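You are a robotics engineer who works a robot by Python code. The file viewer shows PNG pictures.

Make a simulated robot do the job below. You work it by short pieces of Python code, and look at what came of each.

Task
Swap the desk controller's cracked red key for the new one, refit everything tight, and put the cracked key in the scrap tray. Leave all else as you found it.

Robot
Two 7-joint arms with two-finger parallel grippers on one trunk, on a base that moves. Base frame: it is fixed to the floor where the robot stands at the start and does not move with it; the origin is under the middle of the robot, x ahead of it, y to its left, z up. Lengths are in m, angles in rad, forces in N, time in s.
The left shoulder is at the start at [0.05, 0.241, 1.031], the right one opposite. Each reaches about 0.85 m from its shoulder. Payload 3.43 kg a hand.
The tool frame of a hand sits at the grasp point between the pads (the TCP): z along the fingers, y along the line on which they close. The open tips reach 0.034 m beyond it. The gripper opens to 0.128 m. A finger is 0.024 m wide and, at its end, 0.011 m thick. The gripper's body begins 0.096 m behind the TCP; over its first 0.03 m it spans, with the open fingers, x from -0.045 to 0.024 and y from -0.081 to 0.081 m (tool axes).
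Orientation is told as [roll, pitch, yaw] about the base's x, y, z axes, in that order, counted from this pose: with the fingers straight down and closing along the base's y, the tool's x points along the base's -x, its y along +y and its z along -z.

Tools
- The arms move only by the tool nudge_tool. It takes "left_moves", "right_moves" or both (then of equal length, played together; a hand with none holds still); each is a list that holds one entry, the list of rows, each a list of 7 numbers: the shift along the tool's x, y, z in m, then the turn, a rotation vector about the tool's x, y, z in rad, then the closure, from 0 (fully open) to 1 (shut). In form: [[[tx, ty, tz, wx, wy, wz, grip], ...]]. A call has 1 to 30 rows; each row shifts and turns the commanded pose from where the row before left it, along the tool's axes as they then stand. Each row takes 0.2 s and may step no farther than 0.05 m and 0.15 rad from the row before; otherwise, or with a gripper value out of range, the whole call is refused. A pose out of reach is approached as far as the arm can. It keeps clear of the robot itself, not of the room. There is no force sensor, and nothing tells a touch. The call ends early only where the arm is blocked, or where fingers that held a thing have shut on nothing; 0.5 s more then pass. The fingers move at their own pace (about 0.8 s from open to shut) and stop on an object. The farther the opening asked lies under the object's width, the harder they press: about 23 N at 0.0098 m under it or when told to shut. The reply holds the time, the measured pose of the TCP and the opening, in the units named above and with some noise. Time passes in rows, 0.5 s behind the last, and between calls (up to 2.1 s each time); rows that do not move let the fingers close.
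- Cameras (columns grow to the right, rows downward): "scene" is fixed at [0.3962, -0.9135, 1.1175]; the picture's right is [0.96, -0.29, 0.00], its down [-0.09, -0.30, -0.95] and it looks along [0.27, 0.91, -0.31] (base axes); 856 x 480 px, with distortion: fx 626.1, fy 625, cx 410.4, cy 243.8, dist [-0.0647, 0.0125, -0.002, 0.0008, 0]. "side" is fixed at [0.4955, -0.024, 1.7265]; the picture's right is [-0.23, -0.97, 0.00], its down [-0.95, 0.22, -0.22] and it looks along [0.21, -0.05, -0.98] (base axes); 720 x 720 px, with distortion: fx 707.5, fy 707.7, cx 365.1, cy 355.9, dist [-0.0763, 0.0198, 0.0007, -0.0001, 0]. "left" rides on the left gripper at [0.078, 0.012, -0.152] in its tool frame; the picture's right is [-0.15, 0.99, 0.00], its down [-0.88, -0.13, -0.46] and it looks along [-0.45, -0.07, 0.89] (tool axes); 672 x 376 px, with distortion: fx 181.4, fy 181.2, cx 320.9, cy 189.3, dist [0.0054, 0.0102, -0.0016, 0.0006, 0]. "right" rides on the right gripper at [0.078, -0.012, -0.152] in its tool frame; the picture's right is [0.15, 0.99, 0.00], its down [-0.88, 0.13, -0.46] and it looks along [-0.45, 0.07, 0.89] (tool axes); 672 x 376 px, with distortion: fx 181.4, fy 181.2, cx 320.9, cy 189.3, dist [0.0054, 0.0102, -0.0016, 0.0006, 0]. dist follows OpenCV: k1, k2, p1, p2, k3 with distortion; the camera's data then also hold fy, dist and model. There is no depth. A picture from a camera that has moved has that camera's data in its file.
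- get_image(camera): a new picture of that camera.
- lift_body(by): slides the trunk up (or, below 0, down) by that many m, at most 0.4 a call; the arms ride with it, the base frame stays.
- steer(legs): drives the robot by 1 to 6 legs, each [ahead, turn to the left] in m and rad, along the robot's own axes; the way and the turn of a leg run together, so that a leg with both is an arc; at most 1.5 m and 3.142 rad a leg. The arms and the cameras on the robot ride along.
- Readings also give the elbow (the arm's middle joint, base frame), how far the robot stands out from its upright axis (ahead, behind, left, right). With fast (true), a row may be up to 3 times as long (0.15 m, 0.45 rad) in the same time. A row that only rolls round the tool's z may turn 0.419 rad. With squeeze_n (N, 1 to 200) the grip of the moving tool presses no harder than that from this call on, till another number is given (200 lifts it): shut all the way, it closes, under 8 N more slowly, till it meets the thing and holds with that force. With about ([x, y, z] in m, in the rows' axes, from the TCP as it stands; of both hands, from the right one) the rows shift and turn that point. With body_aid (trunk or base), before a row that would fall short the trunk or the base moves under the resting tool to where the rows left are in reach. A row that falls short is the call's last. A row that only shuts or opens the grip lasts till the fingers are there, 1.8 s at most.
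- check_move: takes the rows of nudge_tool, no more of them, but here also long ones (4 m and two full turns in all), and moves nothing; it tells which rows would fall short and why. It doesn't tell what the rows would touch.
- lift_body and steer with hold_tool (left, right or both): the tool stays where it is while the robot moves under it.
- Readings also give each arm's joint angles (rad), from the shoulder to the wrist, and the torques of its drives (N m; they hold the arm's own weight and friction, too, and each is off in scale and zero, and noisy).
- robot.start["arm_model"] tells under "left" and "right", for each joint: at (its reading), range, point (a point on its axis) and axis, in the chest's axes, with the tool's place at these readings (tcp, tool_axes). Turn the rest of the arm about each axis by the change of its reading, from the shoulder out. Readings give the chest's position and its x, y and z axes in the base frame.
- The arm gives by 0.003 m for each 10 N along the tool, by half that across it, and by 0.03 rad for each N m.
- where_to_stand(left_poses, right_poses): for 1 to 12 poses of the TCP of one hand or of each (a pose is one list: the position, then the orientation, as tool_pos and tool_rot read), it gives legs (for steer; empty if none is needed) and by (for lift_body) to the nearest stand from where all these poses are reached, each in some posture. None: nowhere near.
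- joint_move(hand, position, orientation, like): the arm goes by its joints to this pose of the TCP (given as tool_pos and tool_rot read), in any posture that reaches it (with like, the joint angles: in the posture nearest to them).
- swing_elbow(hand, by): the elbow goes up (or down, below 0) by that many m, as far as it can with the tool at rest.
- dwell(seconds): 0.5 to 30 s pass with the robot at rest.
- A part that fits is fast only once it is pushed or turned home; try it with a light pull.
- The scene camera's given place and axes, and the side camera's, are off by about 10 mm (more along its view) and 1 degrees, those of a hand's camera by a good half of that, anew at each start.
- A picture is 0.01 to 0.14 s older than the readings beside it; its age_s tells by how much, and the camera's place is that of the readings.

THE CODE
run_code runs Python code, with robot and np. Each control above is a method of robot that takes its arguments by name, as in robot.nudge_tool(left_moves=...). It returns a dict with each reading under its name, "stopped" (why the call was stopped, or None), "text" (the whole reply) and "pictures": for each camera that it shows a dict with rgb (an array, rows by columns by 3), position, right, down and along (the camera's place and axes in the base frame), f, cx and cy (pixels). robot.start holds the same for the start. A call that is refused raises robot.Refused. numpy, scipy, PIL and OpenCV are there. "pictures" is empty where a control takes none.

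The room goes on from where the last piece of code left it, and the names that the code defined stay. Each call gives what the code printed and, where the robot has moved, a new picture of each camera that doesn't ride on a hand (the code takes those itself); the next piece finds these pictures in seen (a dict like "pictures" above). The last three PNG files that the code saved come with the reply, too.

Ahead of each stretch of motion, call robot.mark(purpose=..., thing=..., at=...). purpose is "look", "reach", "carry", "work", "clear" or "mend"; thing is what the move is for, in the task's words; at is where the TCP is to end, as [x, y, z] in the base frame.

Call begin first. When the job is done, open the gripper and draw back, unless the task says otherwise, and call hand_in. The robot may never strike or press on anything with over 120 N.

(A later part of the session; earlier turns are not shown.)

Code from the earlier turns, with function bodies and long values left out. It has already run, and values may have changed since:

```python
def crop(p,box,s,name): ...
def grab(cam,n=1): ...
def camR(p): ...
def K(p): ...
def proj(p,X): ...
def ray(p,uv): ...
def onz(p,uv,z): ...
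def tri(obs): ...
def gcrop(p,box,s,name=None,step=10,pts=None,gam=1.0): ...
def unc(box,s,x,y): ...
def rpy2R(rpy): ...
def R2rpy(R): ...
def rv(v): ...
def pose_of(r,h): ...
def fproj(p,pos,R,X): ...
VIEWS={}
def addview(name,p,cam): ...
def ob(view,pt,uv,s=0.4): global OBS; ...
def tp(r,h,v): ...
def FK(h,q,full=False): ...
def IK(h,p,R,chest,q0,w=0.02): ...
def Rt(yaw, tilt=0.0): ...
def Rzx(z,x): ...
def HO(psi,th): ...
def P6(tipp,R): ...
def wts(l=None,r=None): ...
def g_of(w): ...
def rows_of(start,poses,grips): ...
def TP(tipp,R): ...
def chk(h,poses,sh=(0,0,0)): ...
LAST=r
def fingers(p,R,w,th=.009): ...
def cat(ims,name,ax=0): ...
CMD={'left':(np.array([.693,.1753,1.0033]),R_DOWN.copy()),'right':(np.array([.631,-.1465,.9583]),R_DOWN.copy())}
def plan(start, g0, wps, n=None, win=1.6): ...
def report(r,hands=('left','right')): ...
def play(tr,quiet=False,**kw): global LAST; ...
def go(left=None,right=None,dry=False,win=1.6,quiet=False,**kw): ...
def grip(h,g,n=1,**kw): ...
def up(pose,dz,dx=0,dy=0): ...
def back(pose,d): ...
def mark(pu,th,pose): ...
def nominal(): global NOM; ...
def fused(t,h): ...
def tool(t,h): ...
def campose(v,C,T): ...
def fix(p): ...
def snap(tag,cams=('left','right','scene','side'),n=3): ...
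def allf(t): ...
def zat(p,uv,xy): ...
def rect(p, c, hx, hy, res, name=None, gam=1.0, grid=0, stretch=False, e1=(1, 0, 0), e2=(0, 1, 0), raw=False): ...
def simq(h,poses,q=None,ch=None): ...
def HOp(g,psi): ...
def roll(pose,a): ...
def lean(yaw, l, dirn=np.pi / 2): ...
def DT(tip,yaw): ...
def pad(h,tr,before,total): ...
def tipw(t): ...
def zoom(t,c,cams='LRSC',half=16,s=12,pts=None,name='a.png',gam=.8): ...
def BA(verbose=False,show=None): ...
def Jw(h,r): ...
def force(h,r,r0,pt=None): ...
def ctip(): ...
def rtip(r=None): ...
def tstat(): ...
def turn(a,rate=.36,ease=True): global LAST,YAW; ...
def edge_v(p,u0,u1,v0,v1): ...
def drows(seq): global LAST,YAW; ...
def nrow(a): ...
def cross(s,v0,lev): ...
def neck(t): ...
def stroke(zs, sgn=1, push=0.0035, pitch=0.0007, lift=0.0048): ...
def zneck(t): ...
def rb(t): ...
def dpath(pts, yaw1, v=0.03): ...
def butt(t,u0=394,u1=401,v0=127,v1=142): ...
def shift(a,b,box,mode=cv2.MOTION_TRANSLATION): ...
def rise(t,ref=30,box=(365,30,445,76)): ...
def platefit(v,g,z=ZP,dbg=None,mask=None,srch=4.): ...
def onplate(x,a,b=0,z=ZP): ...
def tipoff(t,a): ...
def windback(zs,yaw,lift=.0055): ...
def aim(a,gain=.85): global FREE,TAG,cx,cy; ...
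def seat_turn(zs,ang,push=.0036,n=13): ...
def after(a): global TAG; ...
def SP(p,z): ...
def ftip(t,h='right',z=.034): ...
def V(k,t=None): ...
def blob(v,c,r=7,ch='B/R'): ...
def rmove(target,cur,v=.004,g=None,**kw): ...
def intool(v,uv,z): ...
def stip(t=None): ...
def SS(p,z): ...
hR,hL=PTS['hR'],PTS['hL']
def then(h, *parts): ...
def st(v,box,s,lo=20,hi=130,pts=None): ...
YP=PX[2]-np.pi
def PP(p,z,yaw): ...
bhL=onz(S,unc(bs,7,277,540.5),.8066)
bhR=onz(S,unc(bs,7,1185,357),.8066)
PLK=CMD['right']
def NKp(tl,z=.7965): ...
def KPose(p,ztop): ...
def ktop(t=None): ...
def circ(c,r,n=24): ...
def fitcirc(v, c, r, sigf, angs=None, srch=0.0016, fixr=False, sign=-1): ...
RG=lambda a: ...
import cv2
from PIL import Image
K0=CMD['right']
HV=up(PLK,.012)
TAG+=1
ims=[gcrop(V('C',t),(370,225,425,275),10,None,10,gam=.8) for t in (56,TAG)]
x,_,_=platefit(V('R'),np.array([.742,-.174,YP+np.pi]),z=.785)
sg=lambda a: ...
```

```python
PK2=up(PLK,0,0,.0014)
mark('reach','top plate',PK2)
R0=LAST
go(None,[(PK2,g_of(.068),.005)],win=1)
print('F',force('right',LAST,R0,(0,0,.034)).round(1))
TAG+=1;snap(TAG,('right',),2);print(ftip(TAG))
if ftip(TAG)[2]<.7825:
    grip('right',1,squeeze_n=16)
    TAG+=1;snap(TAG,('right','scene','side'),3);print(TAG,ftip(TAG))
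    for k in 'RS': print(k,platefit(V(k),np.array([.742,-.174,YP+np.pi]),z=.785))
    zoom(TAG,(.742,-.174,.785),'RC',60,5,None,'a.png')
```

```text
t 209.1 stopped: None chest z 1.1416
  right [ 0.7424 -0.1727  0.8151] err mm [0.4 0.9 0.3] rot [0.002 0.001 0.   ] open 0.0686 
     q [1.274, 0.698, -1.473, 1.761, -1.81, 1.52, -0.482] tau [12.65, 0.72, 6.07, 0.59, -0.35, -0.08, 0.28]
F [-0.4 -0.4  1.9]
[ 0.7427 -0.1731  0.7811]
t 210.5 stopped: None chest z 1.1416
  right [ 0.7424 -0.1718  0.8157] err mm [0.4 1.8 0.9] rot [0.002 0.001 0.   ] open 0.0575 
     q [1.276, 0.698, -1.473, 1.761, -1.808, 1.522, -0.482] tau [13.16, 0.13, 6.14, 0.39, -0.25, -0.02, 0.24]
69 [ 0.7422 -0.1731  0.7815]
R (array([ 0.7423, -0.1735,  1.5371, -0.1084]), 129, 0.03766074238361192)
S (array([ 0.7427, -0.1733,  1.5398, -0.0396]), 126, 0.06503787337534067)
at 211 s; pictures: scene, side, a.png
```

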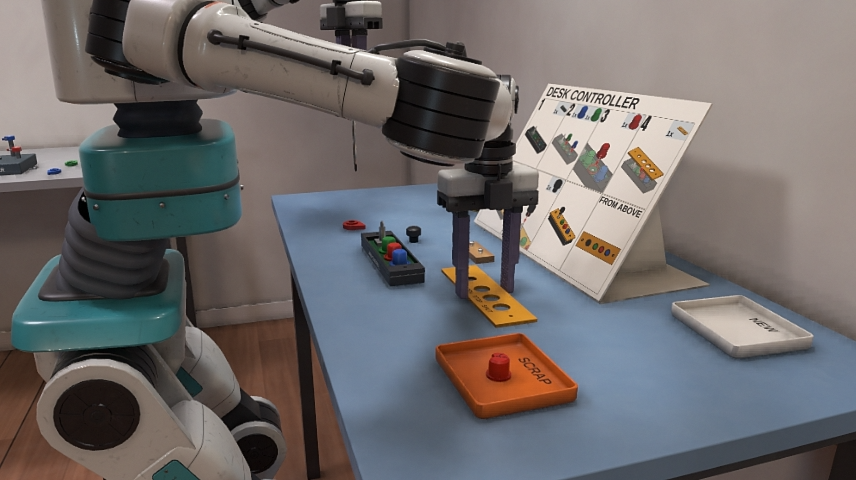

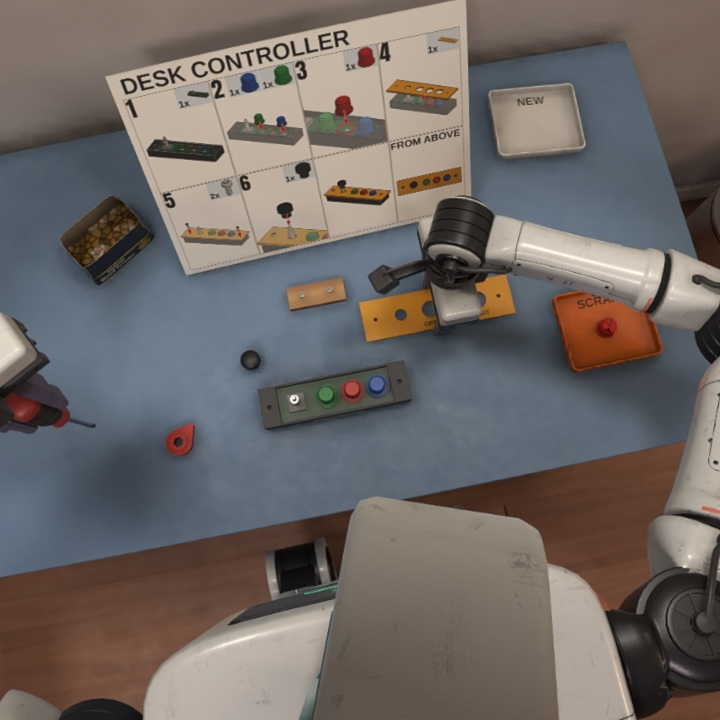

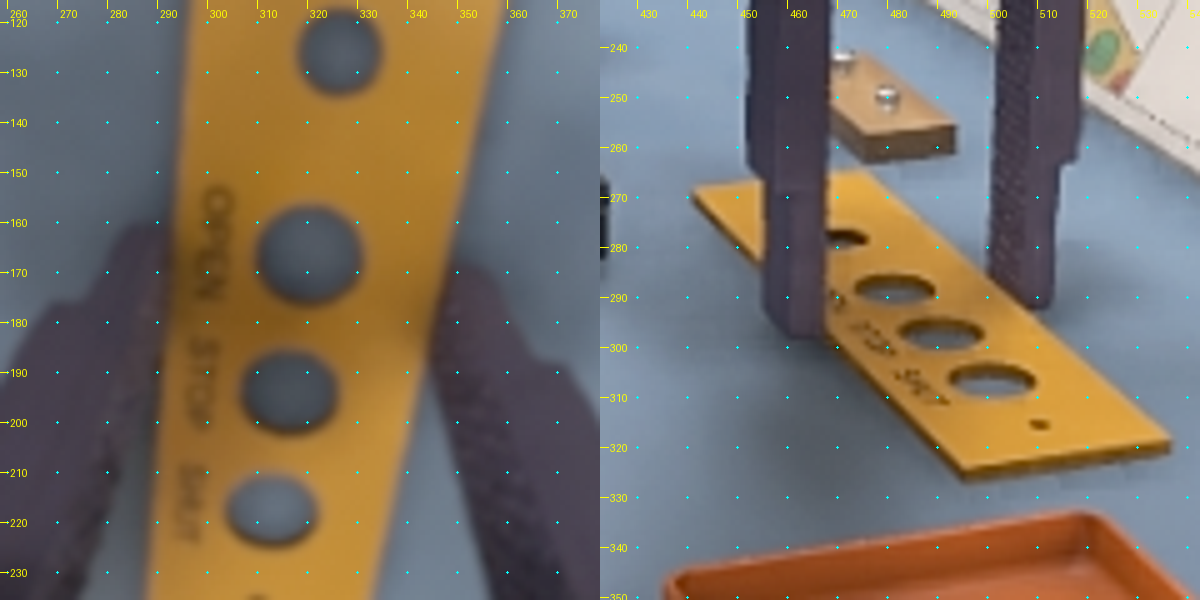

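```python
YB2=YP+.0036
PC=(0.6517,-0.0081)
mark('carry','top plate',PP(PC,.8068,YB2))
go(None,[(up(PK2,.012),None,.008),(PP((.735,-.165),.835,YP),None,.02),(PP((.71,-.12),.857,YP),None,.025),(PP(PC,.857,YB2),None,.025),(PP(PC,.8435,YB2),None,.008)])
TAG+=1;snap(TAG,('right','scene','side','left'),3);print(TAG,ftip(TAG))
print('in hand',shift(V('R',69),V('R'),(300,150,335,228)).round(2))
zz=ftip(TAG)[2]+.0035
for k in 'RSL':
    try: print(k,platefit(V(k),np.array([.6523,-.0075,1.543]),z=zz))
    except Exception as e: print(k,e)
cat([gcrop(V('R'),(260,50,380,260),4,None,10),gcrop(V('C'),(340,180,460,300),6,None,10)],'a.png')
```

```text
t 214.0 stopped: None chest z 1.1439
  right [ 0.6527 -0.0078  0.8785] err mm [1.  0.3 1. ] rot [ 0.002  0.001 -0.003] open 0.0575 
     q [1.382, 0.278, -1.47, 1.88, -1.728, 1.669, 0.045] tau [12.39, -1.52, 6.11, 0.27, -0.35, -0.04, 0.28]
70 [ 0.6533 -0.0071  0.8444]
in hand [ 0.14 -0.36]
R (array([ 0.6534, -0.0075,  1.5379, -0.1475]), 132, 0.053730969480851154)
S (array([ 0.6527, -0.0073,  1.5399, -0.0064]), 60, 0.03822440187821907)
L (array([ 0.6536, -0.0057,  1.5387,  0.1123]), 103, 0.043725598951406375)
at 214 s; pictures: scene, side, a.png
```

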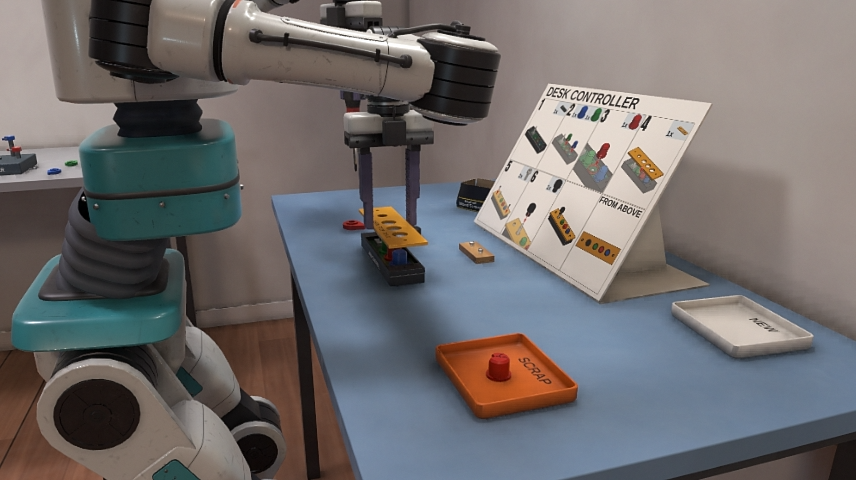

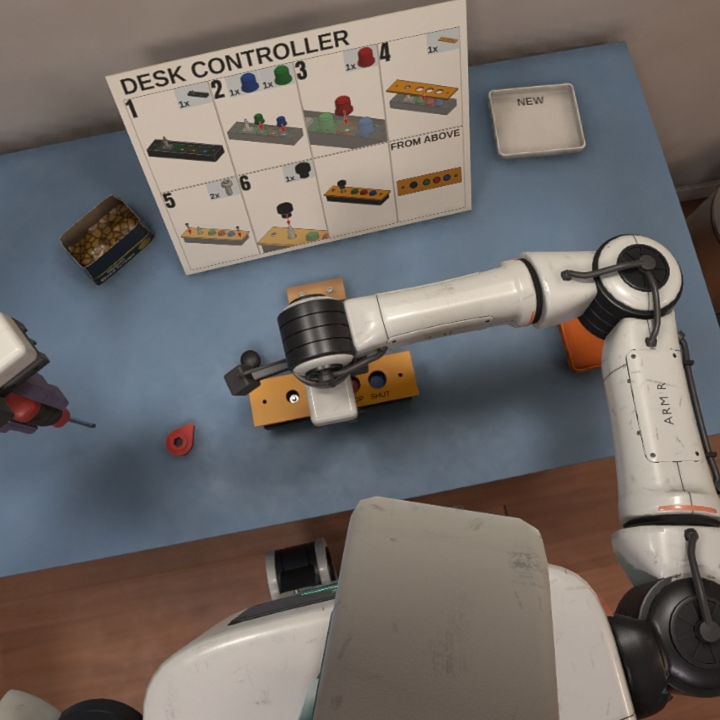

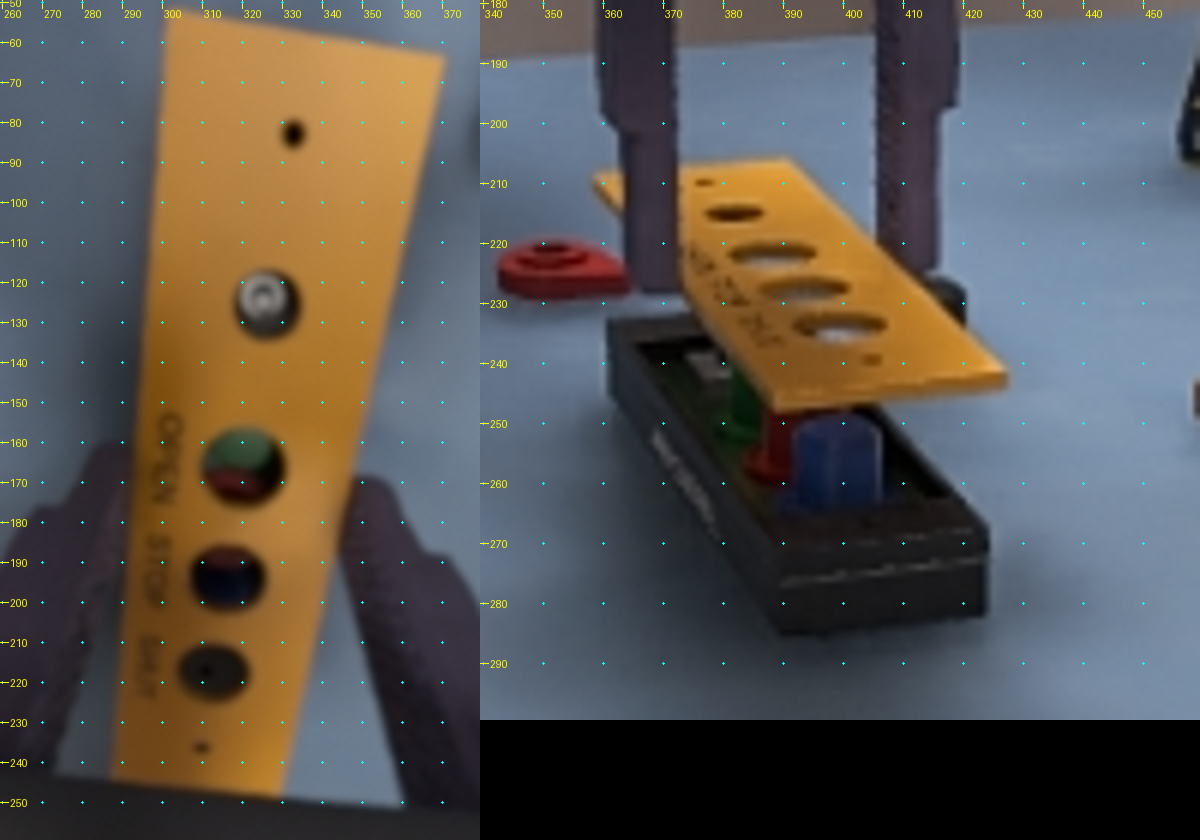

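```python
for k in 'RS': print('ref53',k,platefit(V(k,53),np.array([.6523,-.0075,1.543])))
PC=(0.6513,-0.0086);YB2+=.003
go(None,[(PP(PC,.8215,YB2),None,.007)],win=1)
TAG+=1;snap(TAG,('right','scene','side','left'),4);print(TAG,ftip(TAG))
print('in hand',shift(V('R',69),V('R'),(320,70,350,100)).round(2))
zz=ftip(TAG)[2]+.0035
for k in 'RSL':
    try: print(k,platefit(V(k),np.array([.6523,-.0075,1.543]),z=zz))
    except Exception as e: print(k,e)
cat([gcrop(V('R'),(280,100,360,250),6,None,10,gam=.7),gcrop(V('C'),(350,200,440,300),7,None,10,gam=.7)],'a.png')
gcrop(V('S'),(240,340,430,440),7,'b.png',10,gam=.7)
```

```text
ref53 R (array([ 0.6525, -0.0074,  1.5374,  0.0232]), 130, 0.05013424343480102)
ref53 S (array([ 0.6523, -0.007 ,  1.5403,  0.0747]), 86, 0.0366339495401022)
t 215.3 stopped: None chest z 1.1439
  right [ 0.6522 -0.0092  0.8578] err mm [ 0.9 -0.6  2.3] rot [0.    0.002 0.003] open 0.0575 
     q [1.349, 0.281, -1.504, 1.873, -1.772, 1.637, 0.03] tau [12.42, -1.22, 6.21, 0.5, -0.32, -0.06, 0.28]
71 [ 0.6524 -0.0092  0.8237]
in hand [0.06 0.  ]
R (array([ 0.6525, -0.0095,  1.5463, -0.1143]), 131, 0.05118389377782294)
S (array([ 0.6518, -0.008 ,  1.5485, -0.0082]), 88, 0.05580046550172895)
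L (array([ 0.653 , -0.0059,  1.5467,  0.0833]), 108, 0.0364969255376563)
at 215 s; pictures: scene, side, a.png, b.png
```

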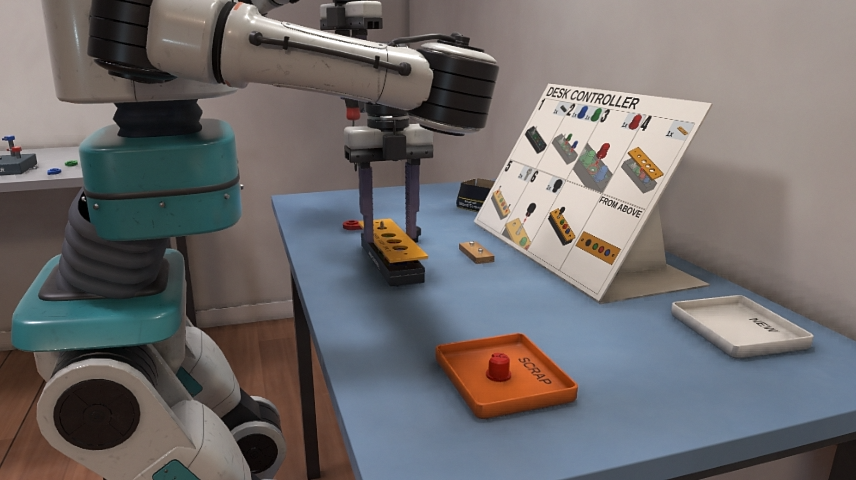

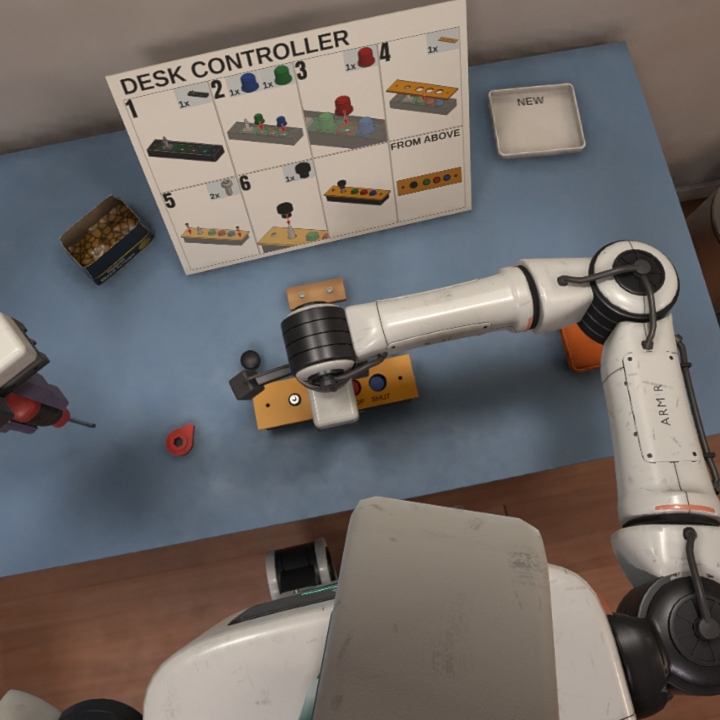

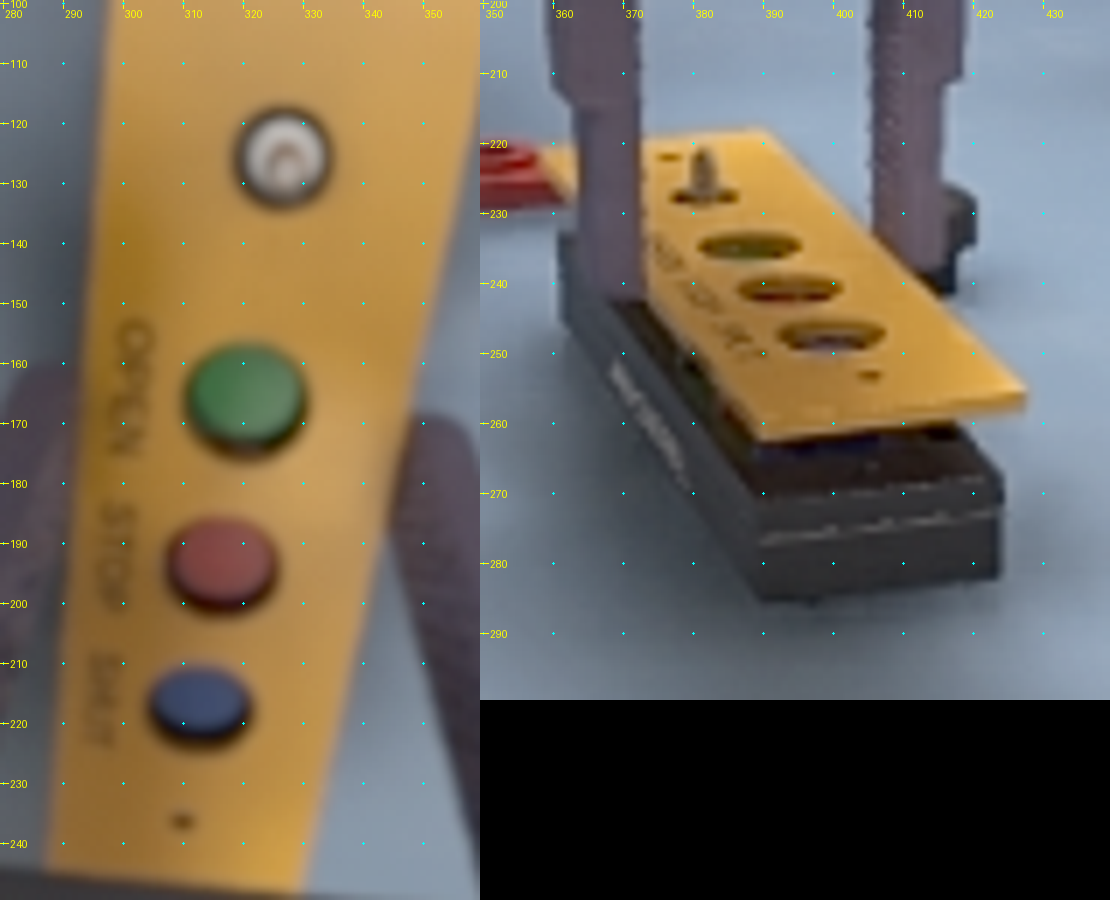

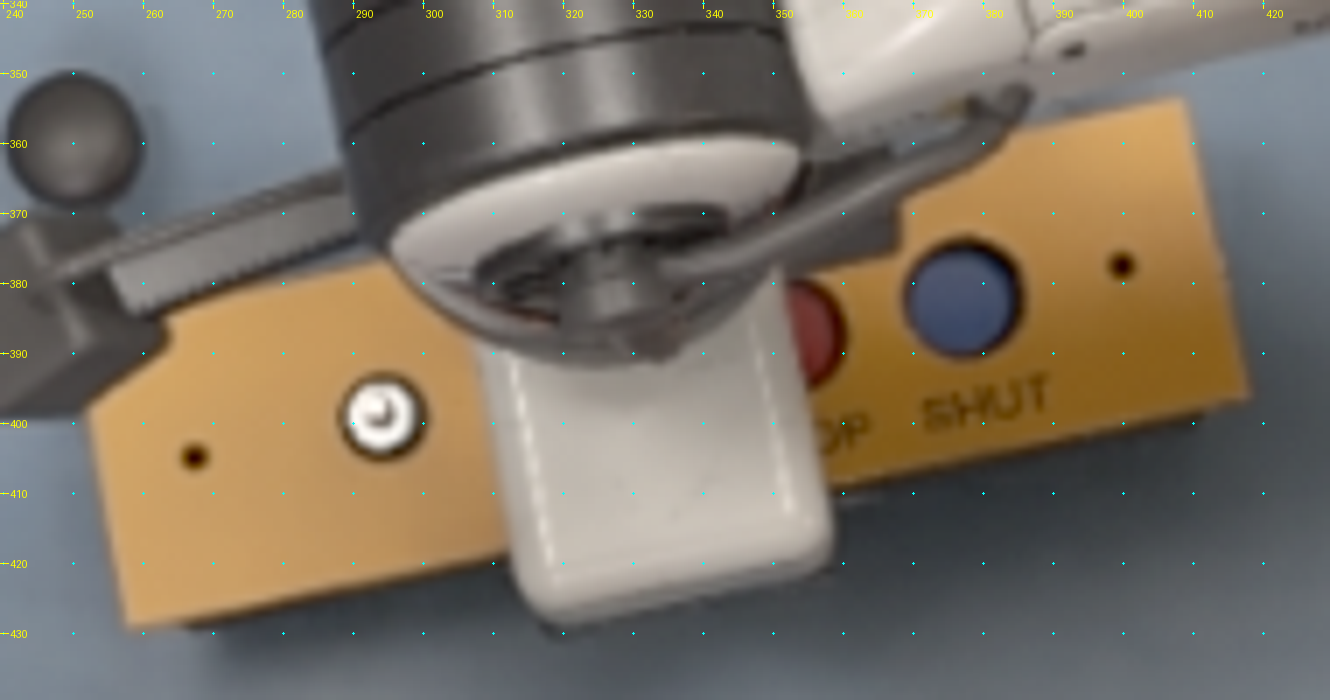

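```python
def holesS(t,z):
    a=blob(V('S',t),np.r_[bhL[:2],z],6,'dark')[0];b=blob(V('S',t),np.r_[bhR[:2],z],6,'dark')[0]
    return (a[:2]-BL[:2])*1000,(b[:2]-BR[:2])*1000
BL=blob(V('S',67),bhL,6,'dark')[0];BR=blob(V('S',67),bhR,6,'dark')[0]
print(holesS(TAG,.8265))
R0=LAST
PC=(0.6516,-0.0085);YB2-=.004
go(None,[(PP(PC,.8145,YB2),None,.003)],win=1)
print('F',force('right',LAST,R0,(0,0,.034)).round(1))
TAG+=1;snap(TAG,('right','scene','side'),4);print(TAG,ftip(TAG))
print('in hand',shift(V('R',69),V('R'),(320,70,350,100)).round(2))
zz=ftip(TAG)[2]+.0035
for k in 'RS': print(k,platefit(V(k),np.array([.6523,-.0075,1.543]),z=zz))
print(holesS(TAG,zz))
cat([gcrop(V('R'),(280,100,360,250),6,None,10,gam=.7),gcrop(V('C'),(350,200,440,300),7,None,10,gam=.7)],'a.png')
gcrop(V('S'),(240,340,430,440),7,'b.png',10,gam=.7)
```

```text
(array([-0.9276, -0.7896]), array([-0.1196, -0.1125]))
t 216.5 stopped: None chest z 1.1439
  right [ 0.653  -0.0068  0.8496] err mm [1.4 1.7 1.1] rot [ 0.001  0.001 -0.004] open 0.0575 
     q [1.337, 0.279, -1.515, 1.866, -1.787, 1.625, 0.035] tau [12.87, -0.77, 6.39, 0.56, -0.25, 0.01, 0.2]
F [ 0.2  0.4 -1. ]
72 [ 0.6533 -0.0075  0.8158]
in hand [0.09 0.02]
R (array([ 0.6535, -0.0079,  1.5356, -0.0996]), 132, 0.04797038069897669)
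S (array([ 0.6521, -0.0075,  1.5395,  0.0119]), 95, 0.037802705099734255)
(array([ 0.0097, -0.3439]), array([-0.7473,  0.49  ]))
at 217 s; pictures: scene, side, a.png, b.png
```

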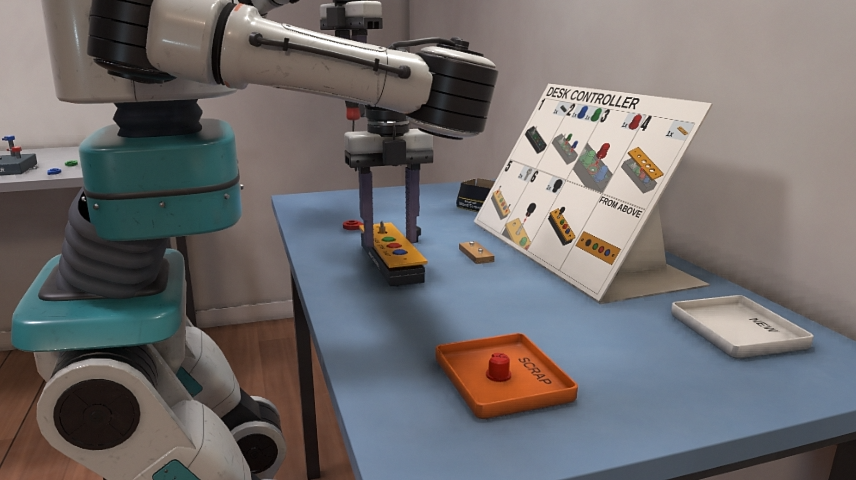

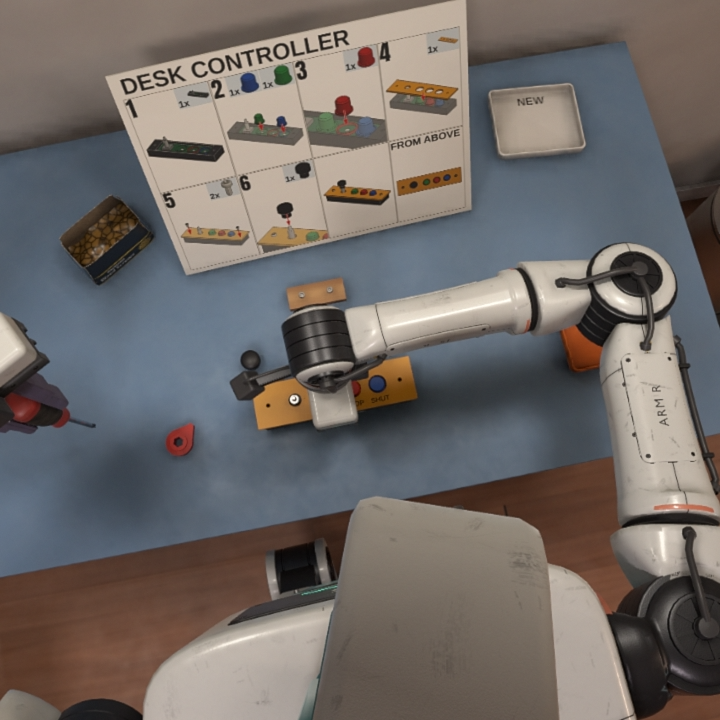

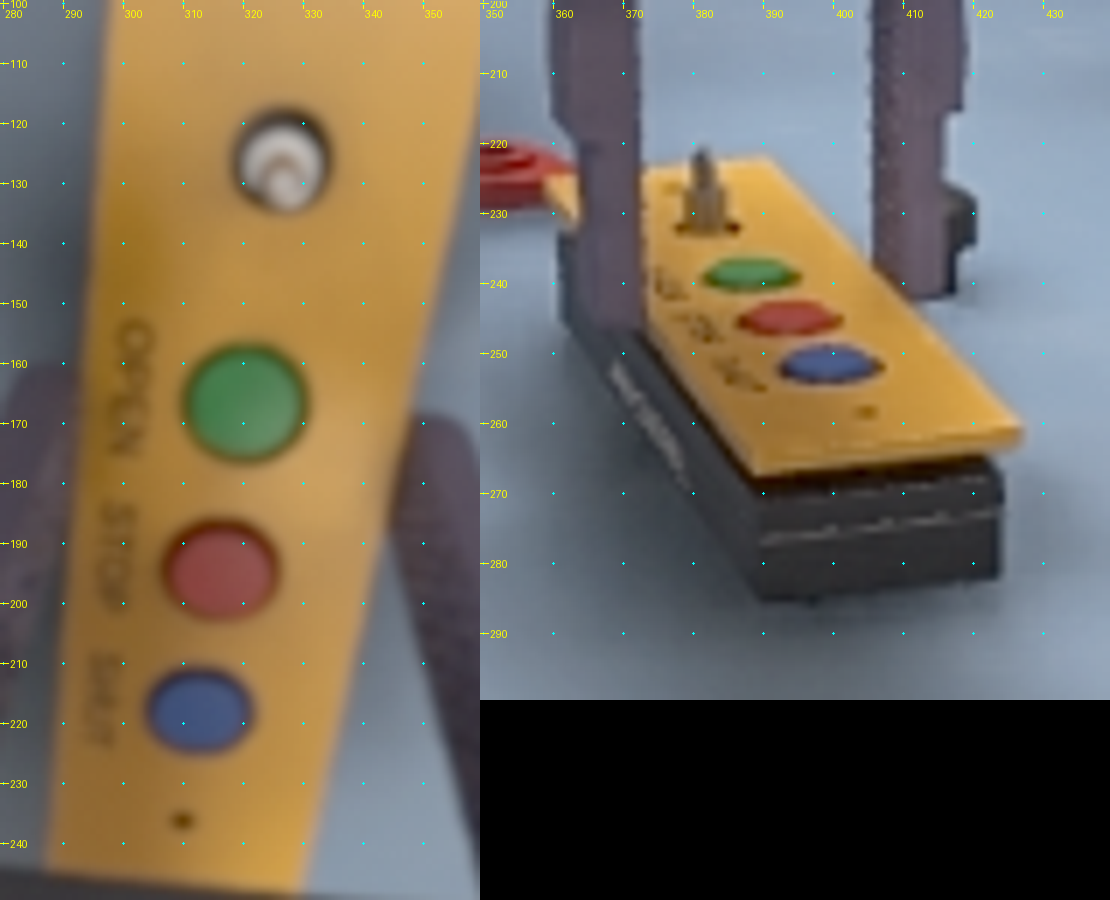

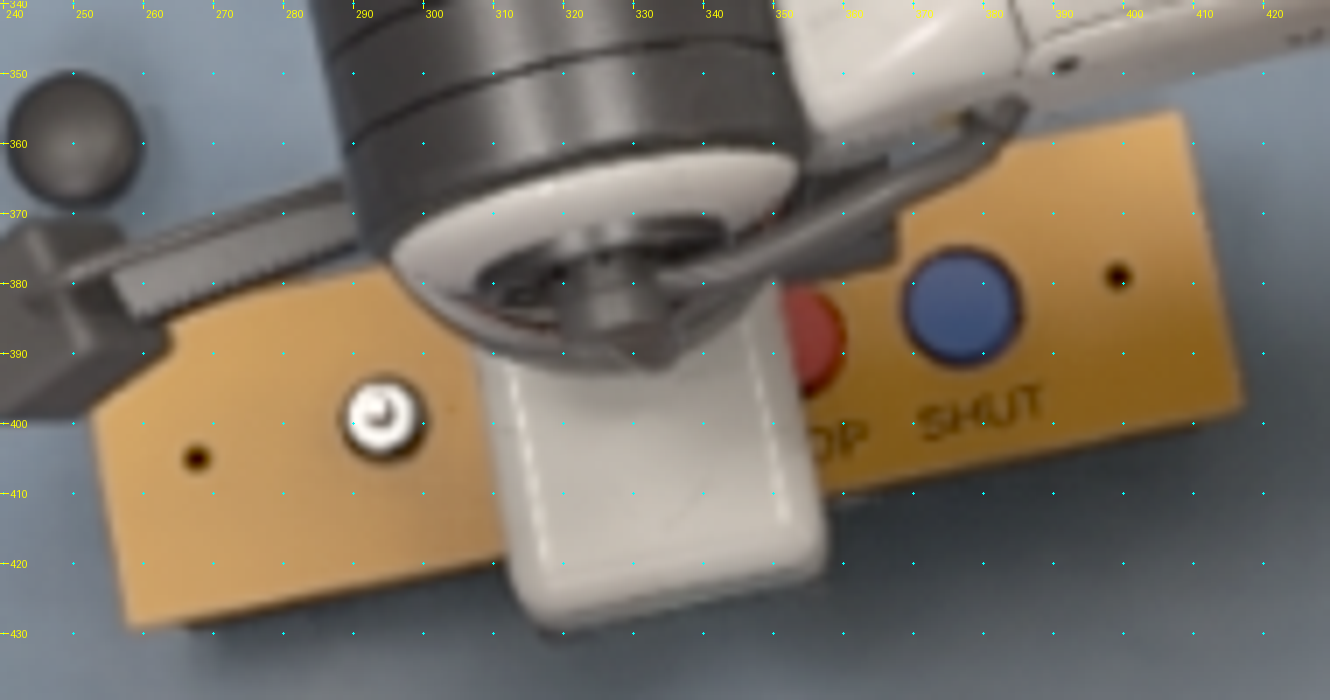

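```python
R0=LAST
YB2+=.002
go(None,[(PP(PC,.8058,YB2),None,.003)],win=1)
print('F',force('right',LAST,R0,(0,0,.034)).round(1))
TAG+=1;snap(TAG,('right','scene','side'),5);print(TAG,ftip(TAG))
print('in hand',shift(V('R',69),V('R'),(320,70,350,100)).round(2))
for k in 'RS': print(k,platefit(V(k),np.array([.6523,-.0075,1.543])))
print(holesS(TAG,.8095))
try: print('ref53',holesS(53,.8095))
except Exception as e: print(e)
print('scene vs 53',shift(V('C',53),V('C'),(385,252,428,276)).round(2))
cat([gcrop(V('R'),(315,65,350,100),14,None,10,gam=.6),gcrop(V('R',53),(315,65,350,100),14,None,10,gam=.6)],'a.png')
cat([gcrop(V('C',t),(350,210,440,290),8,None,10,gam=.7) for t in (TAG,53)],'c.png')
gcrop(V('S'),(240,340,430,440),7,'b.png',10,gam=.7)
```

```text
t 217.5 stopped: None chest z 1.144
  right [ 0.6526 -0.0071  0.8415] err mm [1.  1.4 1.7] rot [ 0.001  0.001 -0.006] open 0.0575 
     q [1.325, 0.281, -1.529, 1.862, -1.803, 1.613, 0.03] tau [11.33, -0.78, 5.4, -0.04, -0.14, -0.08, 0.16]
F [ 0.3 -0.3  4. ]
73 [ 0.6533 -0.0073  0.8077]
in hand [ 0.06 -0.01]
R (array([ 0.6534, -0.0077,  1.5361, -0.0141]), 132, 0.04833346835720502)
S (array([ 0.6525, -0.0083,  1.5399,  0.0699]), 86, 0.0385397136497003)
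(array([ 0.5274, -0.893 ]), array([-0.0618, -0.4134]))
ref53 (array([0.247 , 0.4396]), array([-0.3272,  0.8971]))
scene vs 53 [0.33 0.34]
at 218 s; pictures: scene, side, a.png, c.png, b.png
```

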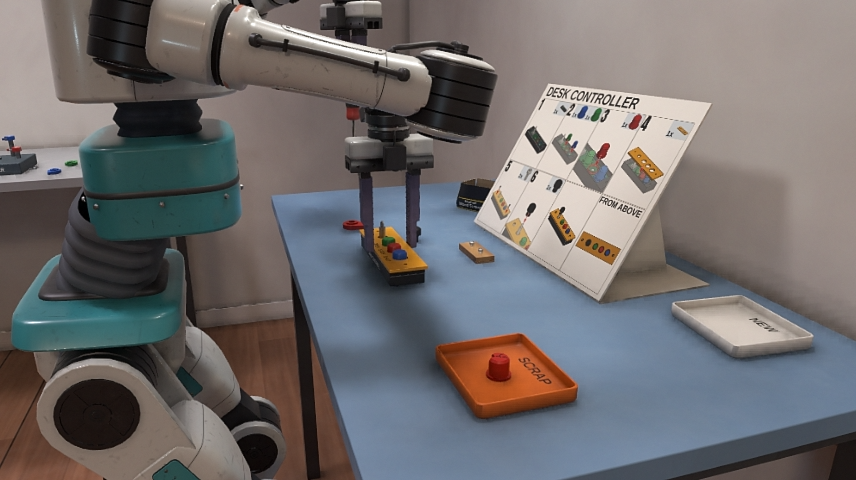

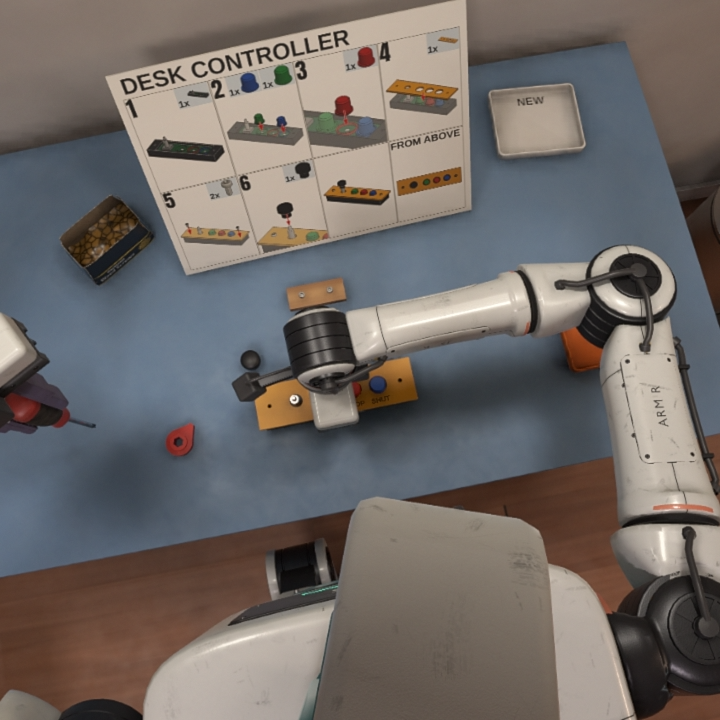

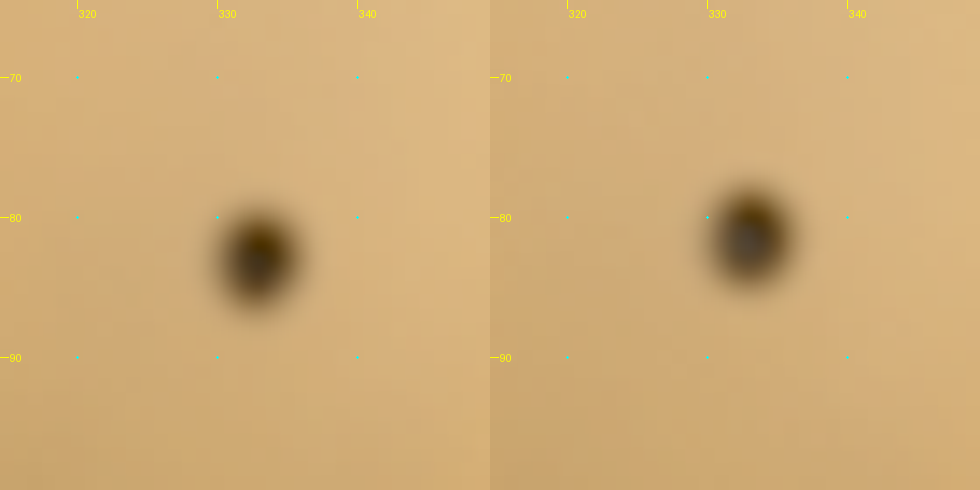

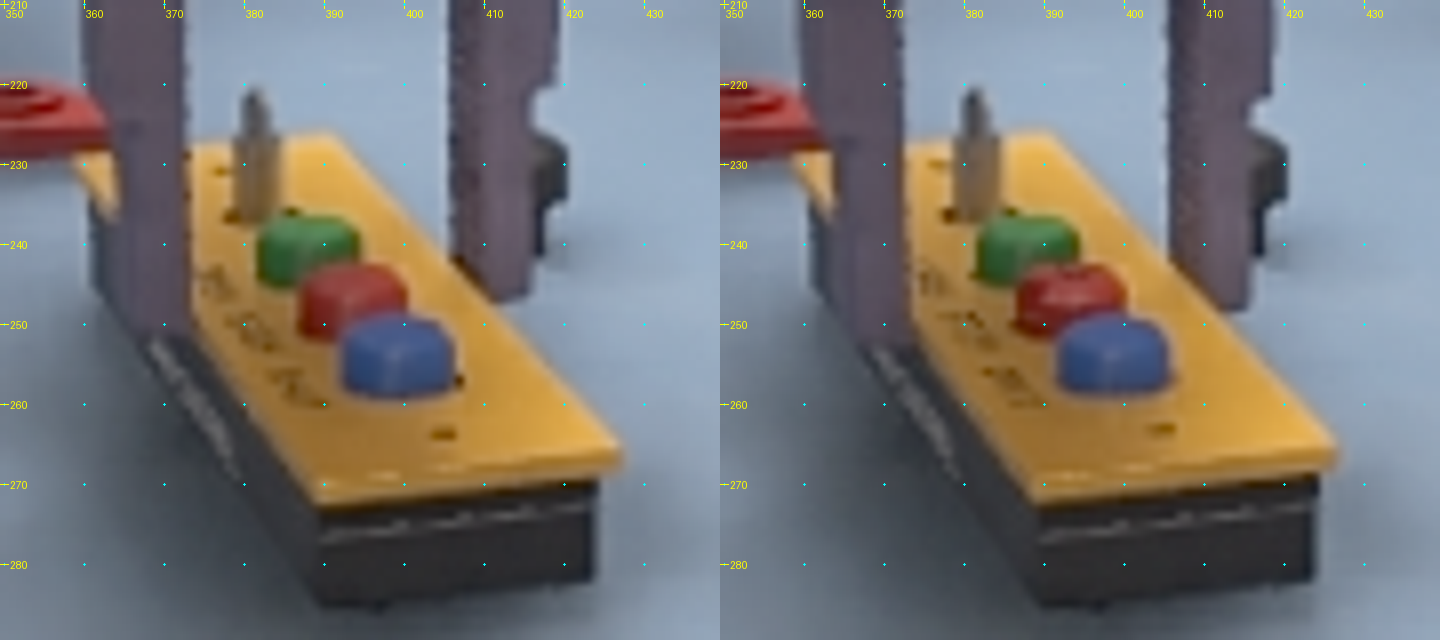

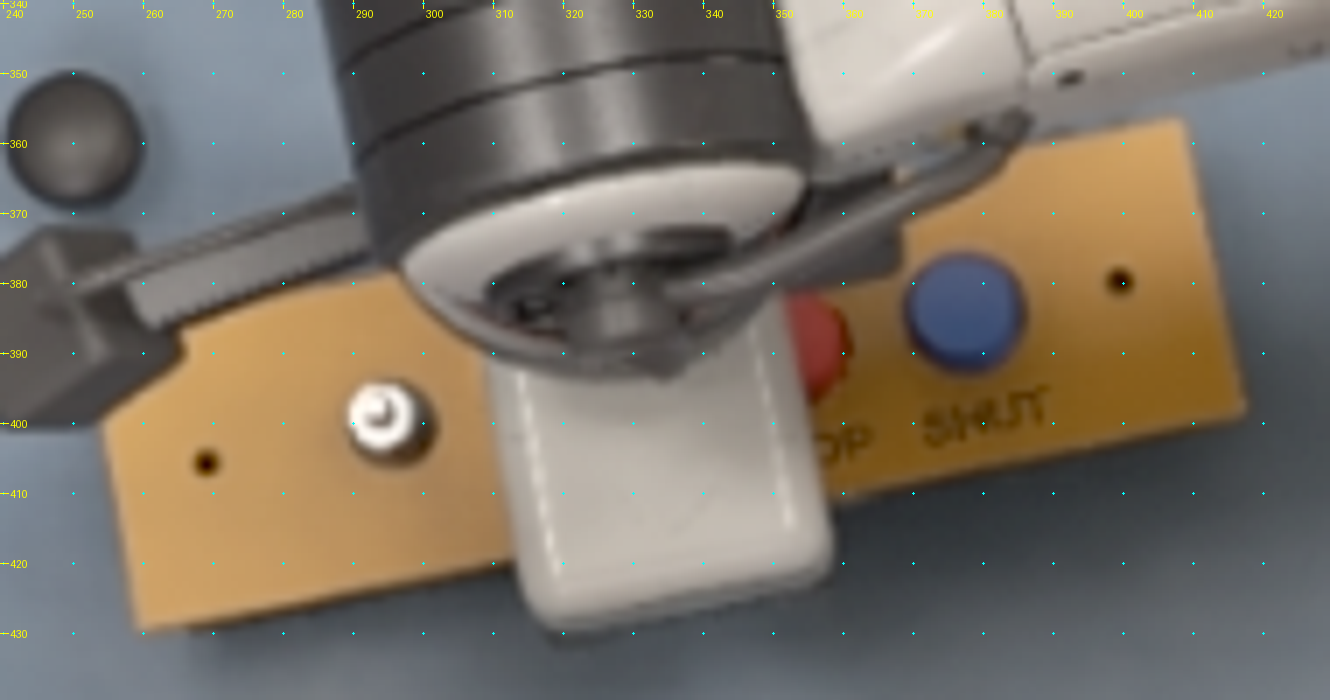

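```python
def postS(t,c=(0.6532,0.0444,.829)):
    v=V('S',t);f=fix(v);u=proj(f,c)[0];a=v['rgb'].astype(float)[...,2]
    for it in range(4):
        i=u.round().astype(int);w=a[i[1]-8:i[1]+9,i[0]-8:i[0]+9];yy,xx=np.mgrid[-8:9,-8:9]
        m=np.clip((w-130)/60,0,1);d=np.hypot(xx-(u-i)[0],yy-(u-i)[1]);m=np.where(d<2.8,1,m)*(d<6.5);u=i+np.array([(m*xx).sum(),(m*yy).sum()])/m.sum()
    c=onz(f,u,.829)
    return fitcirc(v,c,.0058,lambda a:a[...,2])[0]
def rel(t):
    x,n,e=platefit(V('S',t),np.array([.6523,-.0075,1.543]));p=postS(t)
    return x[:3].round(4),n,p[:2].round(4),((onplate(x,.052)-p)[:2]*1000).round(2)
for t in [k[1:] for k in VIEWS if k[0]=='S' and k[1:].isdigit() and (6<=int(k[1:])<=54 or int(k[1:])>=73)]:
    try: print(t,*rel(int(t)))
    except Exception as e: print(t,'x')
print(postS(67))
```

```text
6 [ 0.6518 -0.0076  1.5399] 181 [0.6531 0.0445] [ 0.25 -0.18]
8 [ 0.6518 -0.0076  1.54  ] 184 [0.6531 0.0445] [ 0.29 -0.2 ]
12 [ 0.6519 -0.0076  1.5416] 127 [0.653  0.0436] [0.41 0.78]
15 [ 0.6519 -0.0076  1.5411] 129 [0.6553 0.0444] [-1.88  0.01]
16 [ 0.6519 -0.0076  1.5414] 128 [0.655  0.0444] [-1.57 -0.07]
27 [ 0.6518 -0.0076  1.5412] 140 [0.6532 0.0444] [ 0.13 -0.01]
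28 [ 0.6517 -0.0076  1.542 ] 145 [0.6532 0.0444] [ 0.1  -0.01]
34 [ 0.6516 -0.0075  1.5408] 138 [0.6531 0.0444] [0.06 0.04]
39 [ 0.6511 -0.0073  1.5337] 120 [0.6531 0.0444] [-0.01  0.19]
44 [ 0.652  -0.0074  1.5463] 130 [0.6506 0.0432] [2.67 1.37]
49 [ 0.6524 -0.0069  1.5395] 183 [0.6534 0.0444] [0.62 0.7 ]
51 [ 0.6524 -0.0068  1.5401] 89 [0.6535 0.0444] [0.57 0.73]
53 [ 0.6523 -0.007   1.5403] 86 [0.6535 0.0444] [0.43 0.58]
54 [ 0.6543 -0.0072  1.5402] 69 [0.6535 0.0447] [2.33 0.06]
73 [ 0.6525 -0.0083  1.5399] 86 [0.6535 0.0444] [ 0.64 -0.69]
[0.6536 0.0444 0.829 ]
at 218 s; pictures: none, as the robot has not moved
```

```python
PC=(0.6513,-0.0078)
go(None,[(PP(PC,.8063,YB2),None,.003)],win=1)
print('F',force('right',LAST,R0,(0,0,.034)).round(1))
TAG+=1;snap(TAG,('right','scene','side'),5);print(TAG,ftip(TAG))
print(rel(TAG));print(holesS(TAG,.8095))
print('scene vs 53',shift(V('C',53),V('C'),(385,252,428,276)).round(2))
```

```text
t 218.3 stopped: None chest z 1.1439
  right [ 0.6522 -0.007   0.8415] err mm [0.9 0.8 1.2] rot [ 0.001  0.001 -0.006] open 0.0575 
     q [1.325, 0.281, -1.527, 1.864, -1.803, 1.613, 0.033] tau [11.17, -1.44, 5.28, 0.67, -0.07, -0.14, 0.25]
F [ 0.8 -0.7  3.8]
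74 [ 0.6529 -0.0072  0.8077]
(array([ 0.6522, -0.0082,  1.5393]), 87, array([0.6535, 0.0444]), array([ 0.4 , -0.64]))
(array([ 0.2801, -0.7764]), array([-0.4472, -0.4705]))
scene vs 53 [0.24 0.34]
at 218 s; pictures: scene, side
```

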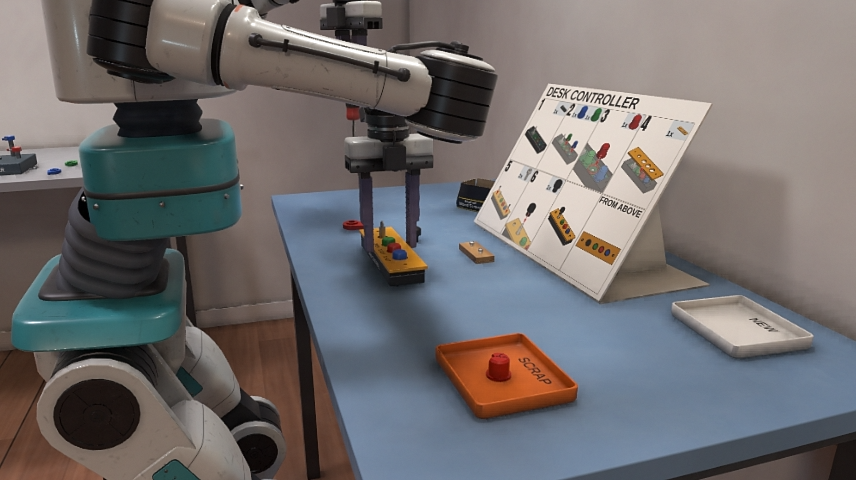

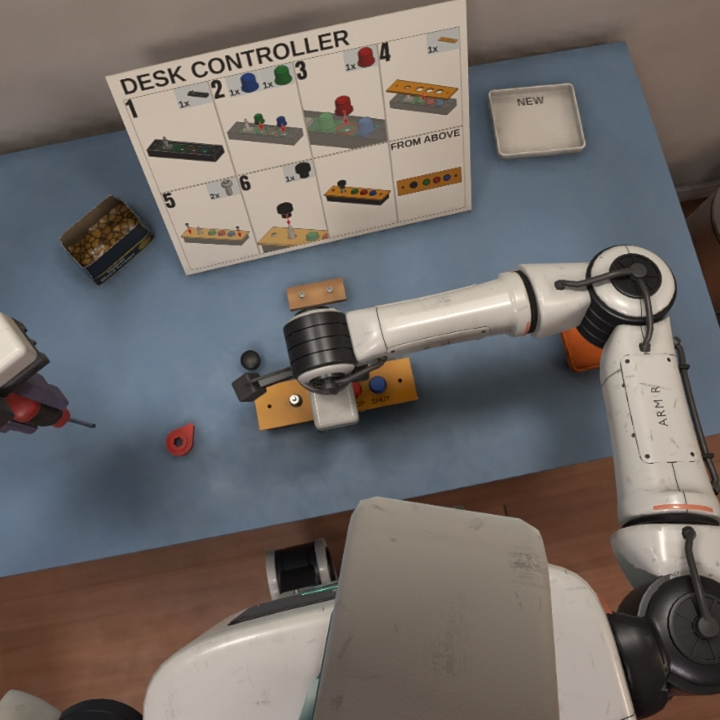

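```python
PC=(0.6513,-0.0071);YB2+=.002
go(None,[(PP(PC,.8064,YB2),None,.003)],win=1)
TAG+=1;snap(TAG,('right','scene','side'),5);print(TAG,ftip(TAG))
print(rel(TAG));print(holesS(TAG,.8095))
print('scene vs 53',shift(V('C',53),V('C'),(385,252,428,276)).round(2))
```

```text
t 218.7 stopped: None chest z 1.1438
  right [ 0.6525 -0.0068  0.8415] err mm [1.2 0.3 1.1] rot [0.    0.001 0.003] open 0.0575 
     q [1.326, 0.278, -1.529, 1.861, -1.803, 1.613, 0.024] tau [12.53, -1.47, 5.86, 0.7, -0.34, -0.03, 0.3]
75 [ 0.6525 -0.007   0.8075]
(array([ 0.6522, -0.0074,  1.5479]), 86, array([0.6535, 0.0445]), array([-0.04,  0.15]))
(array([-0.4017,  0.07  ]), array([0.2732, 0.3449]))
scene vs 53 [0.34 0.14]
at 219 s; pictures: scene, side
```

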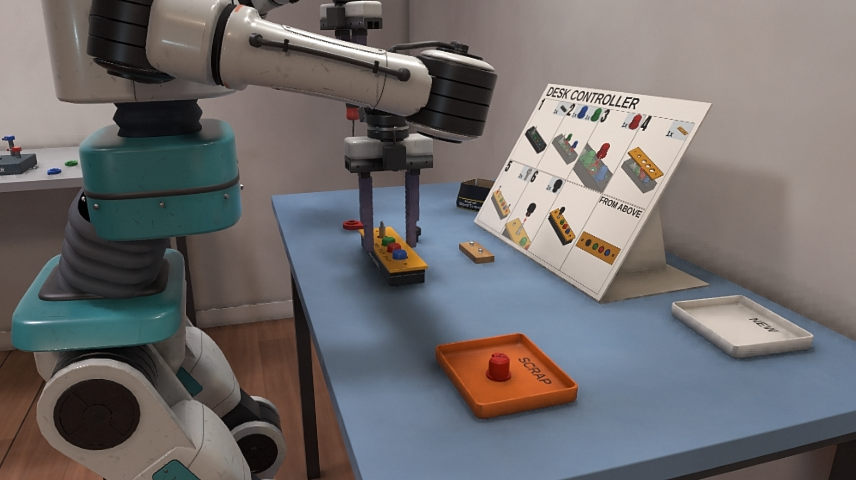

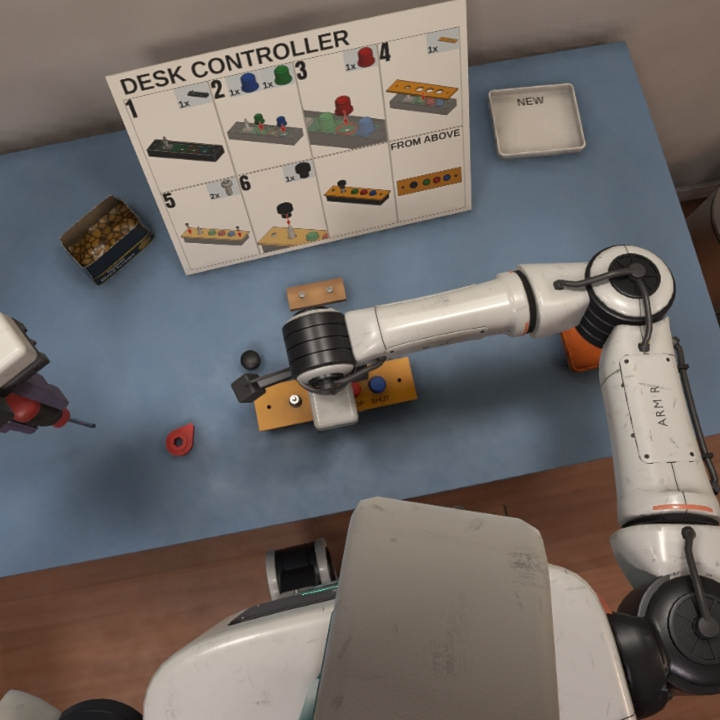

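```python
P0=CMD['right']
sL=blob(V('S',67),np.r_[hL[:2],.7955],6)[0];sR=blob(V('S',67),np.r_[hR[:2],.7955],6)[0];print(sL,sR)
mark('clear','top plate',up(P0,.025))
play(then('right',('grip',g_of(.068),1)),quiet=True)
tgt=(sL[0]-.0008,sL[1]-.0003)
mark('reach','left screw',SP(tgt,.792))
go(None,[(up(P0,.012),None,.01),(up(P0,.028,.012),None,.016),(SP((.74,tgt[1]-.003),.835),g_of(.03),.028),(SP(tgt,.818),g_of(.018),.022),(SP(tgt,.7995),None,.009)])
TAG+=1;snap(TAG,('right','scene','side'),4);print(TAG,ftip(TAG))
print(rel(TAG));print(holesS(TAG,.8095))
hb=blob(V('R'),np.r_[sL[:2],.7955],7);print(hb)
zoom(TAG,np.r_[sL[:2],.7955],'RC',25,12,[hb[0],np.r_[ftip(TAG)[:2],.7955]],'a.png')
```

```text
[0.801  0.0067 0.7955] [ 0.7993 -0.0326  0.7955]
t 222.6 stopped: None chest z 1.1439
  right [0.8022 0.0074 0.833 ] err mm [ 2.   1.  -0.5] rot [-0.003  0.002  0.003] open 0.0188 
     q [1.375, 0.087, -1.504, 1.175, -1.768, 1.541, -0.459] tau [15.93, -1.87, 5.7, -0.15, -0.25, -0.01, 0.21]
76 [0.8018 0.0069 0.7993]
(array([ 0.6523, -0.0073,  1.548 ]), 184, array([0.6535, 0.0444]), array([-0.01,  0.27]))
(array([-0.5189,  0.2019]), array([0.5177, 0.3676]))
(array([0.8016, 0.0068, 0.7955]), array([318.9115, 173.1292]))
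at 223 s; pictures: scene, side, a.png
```

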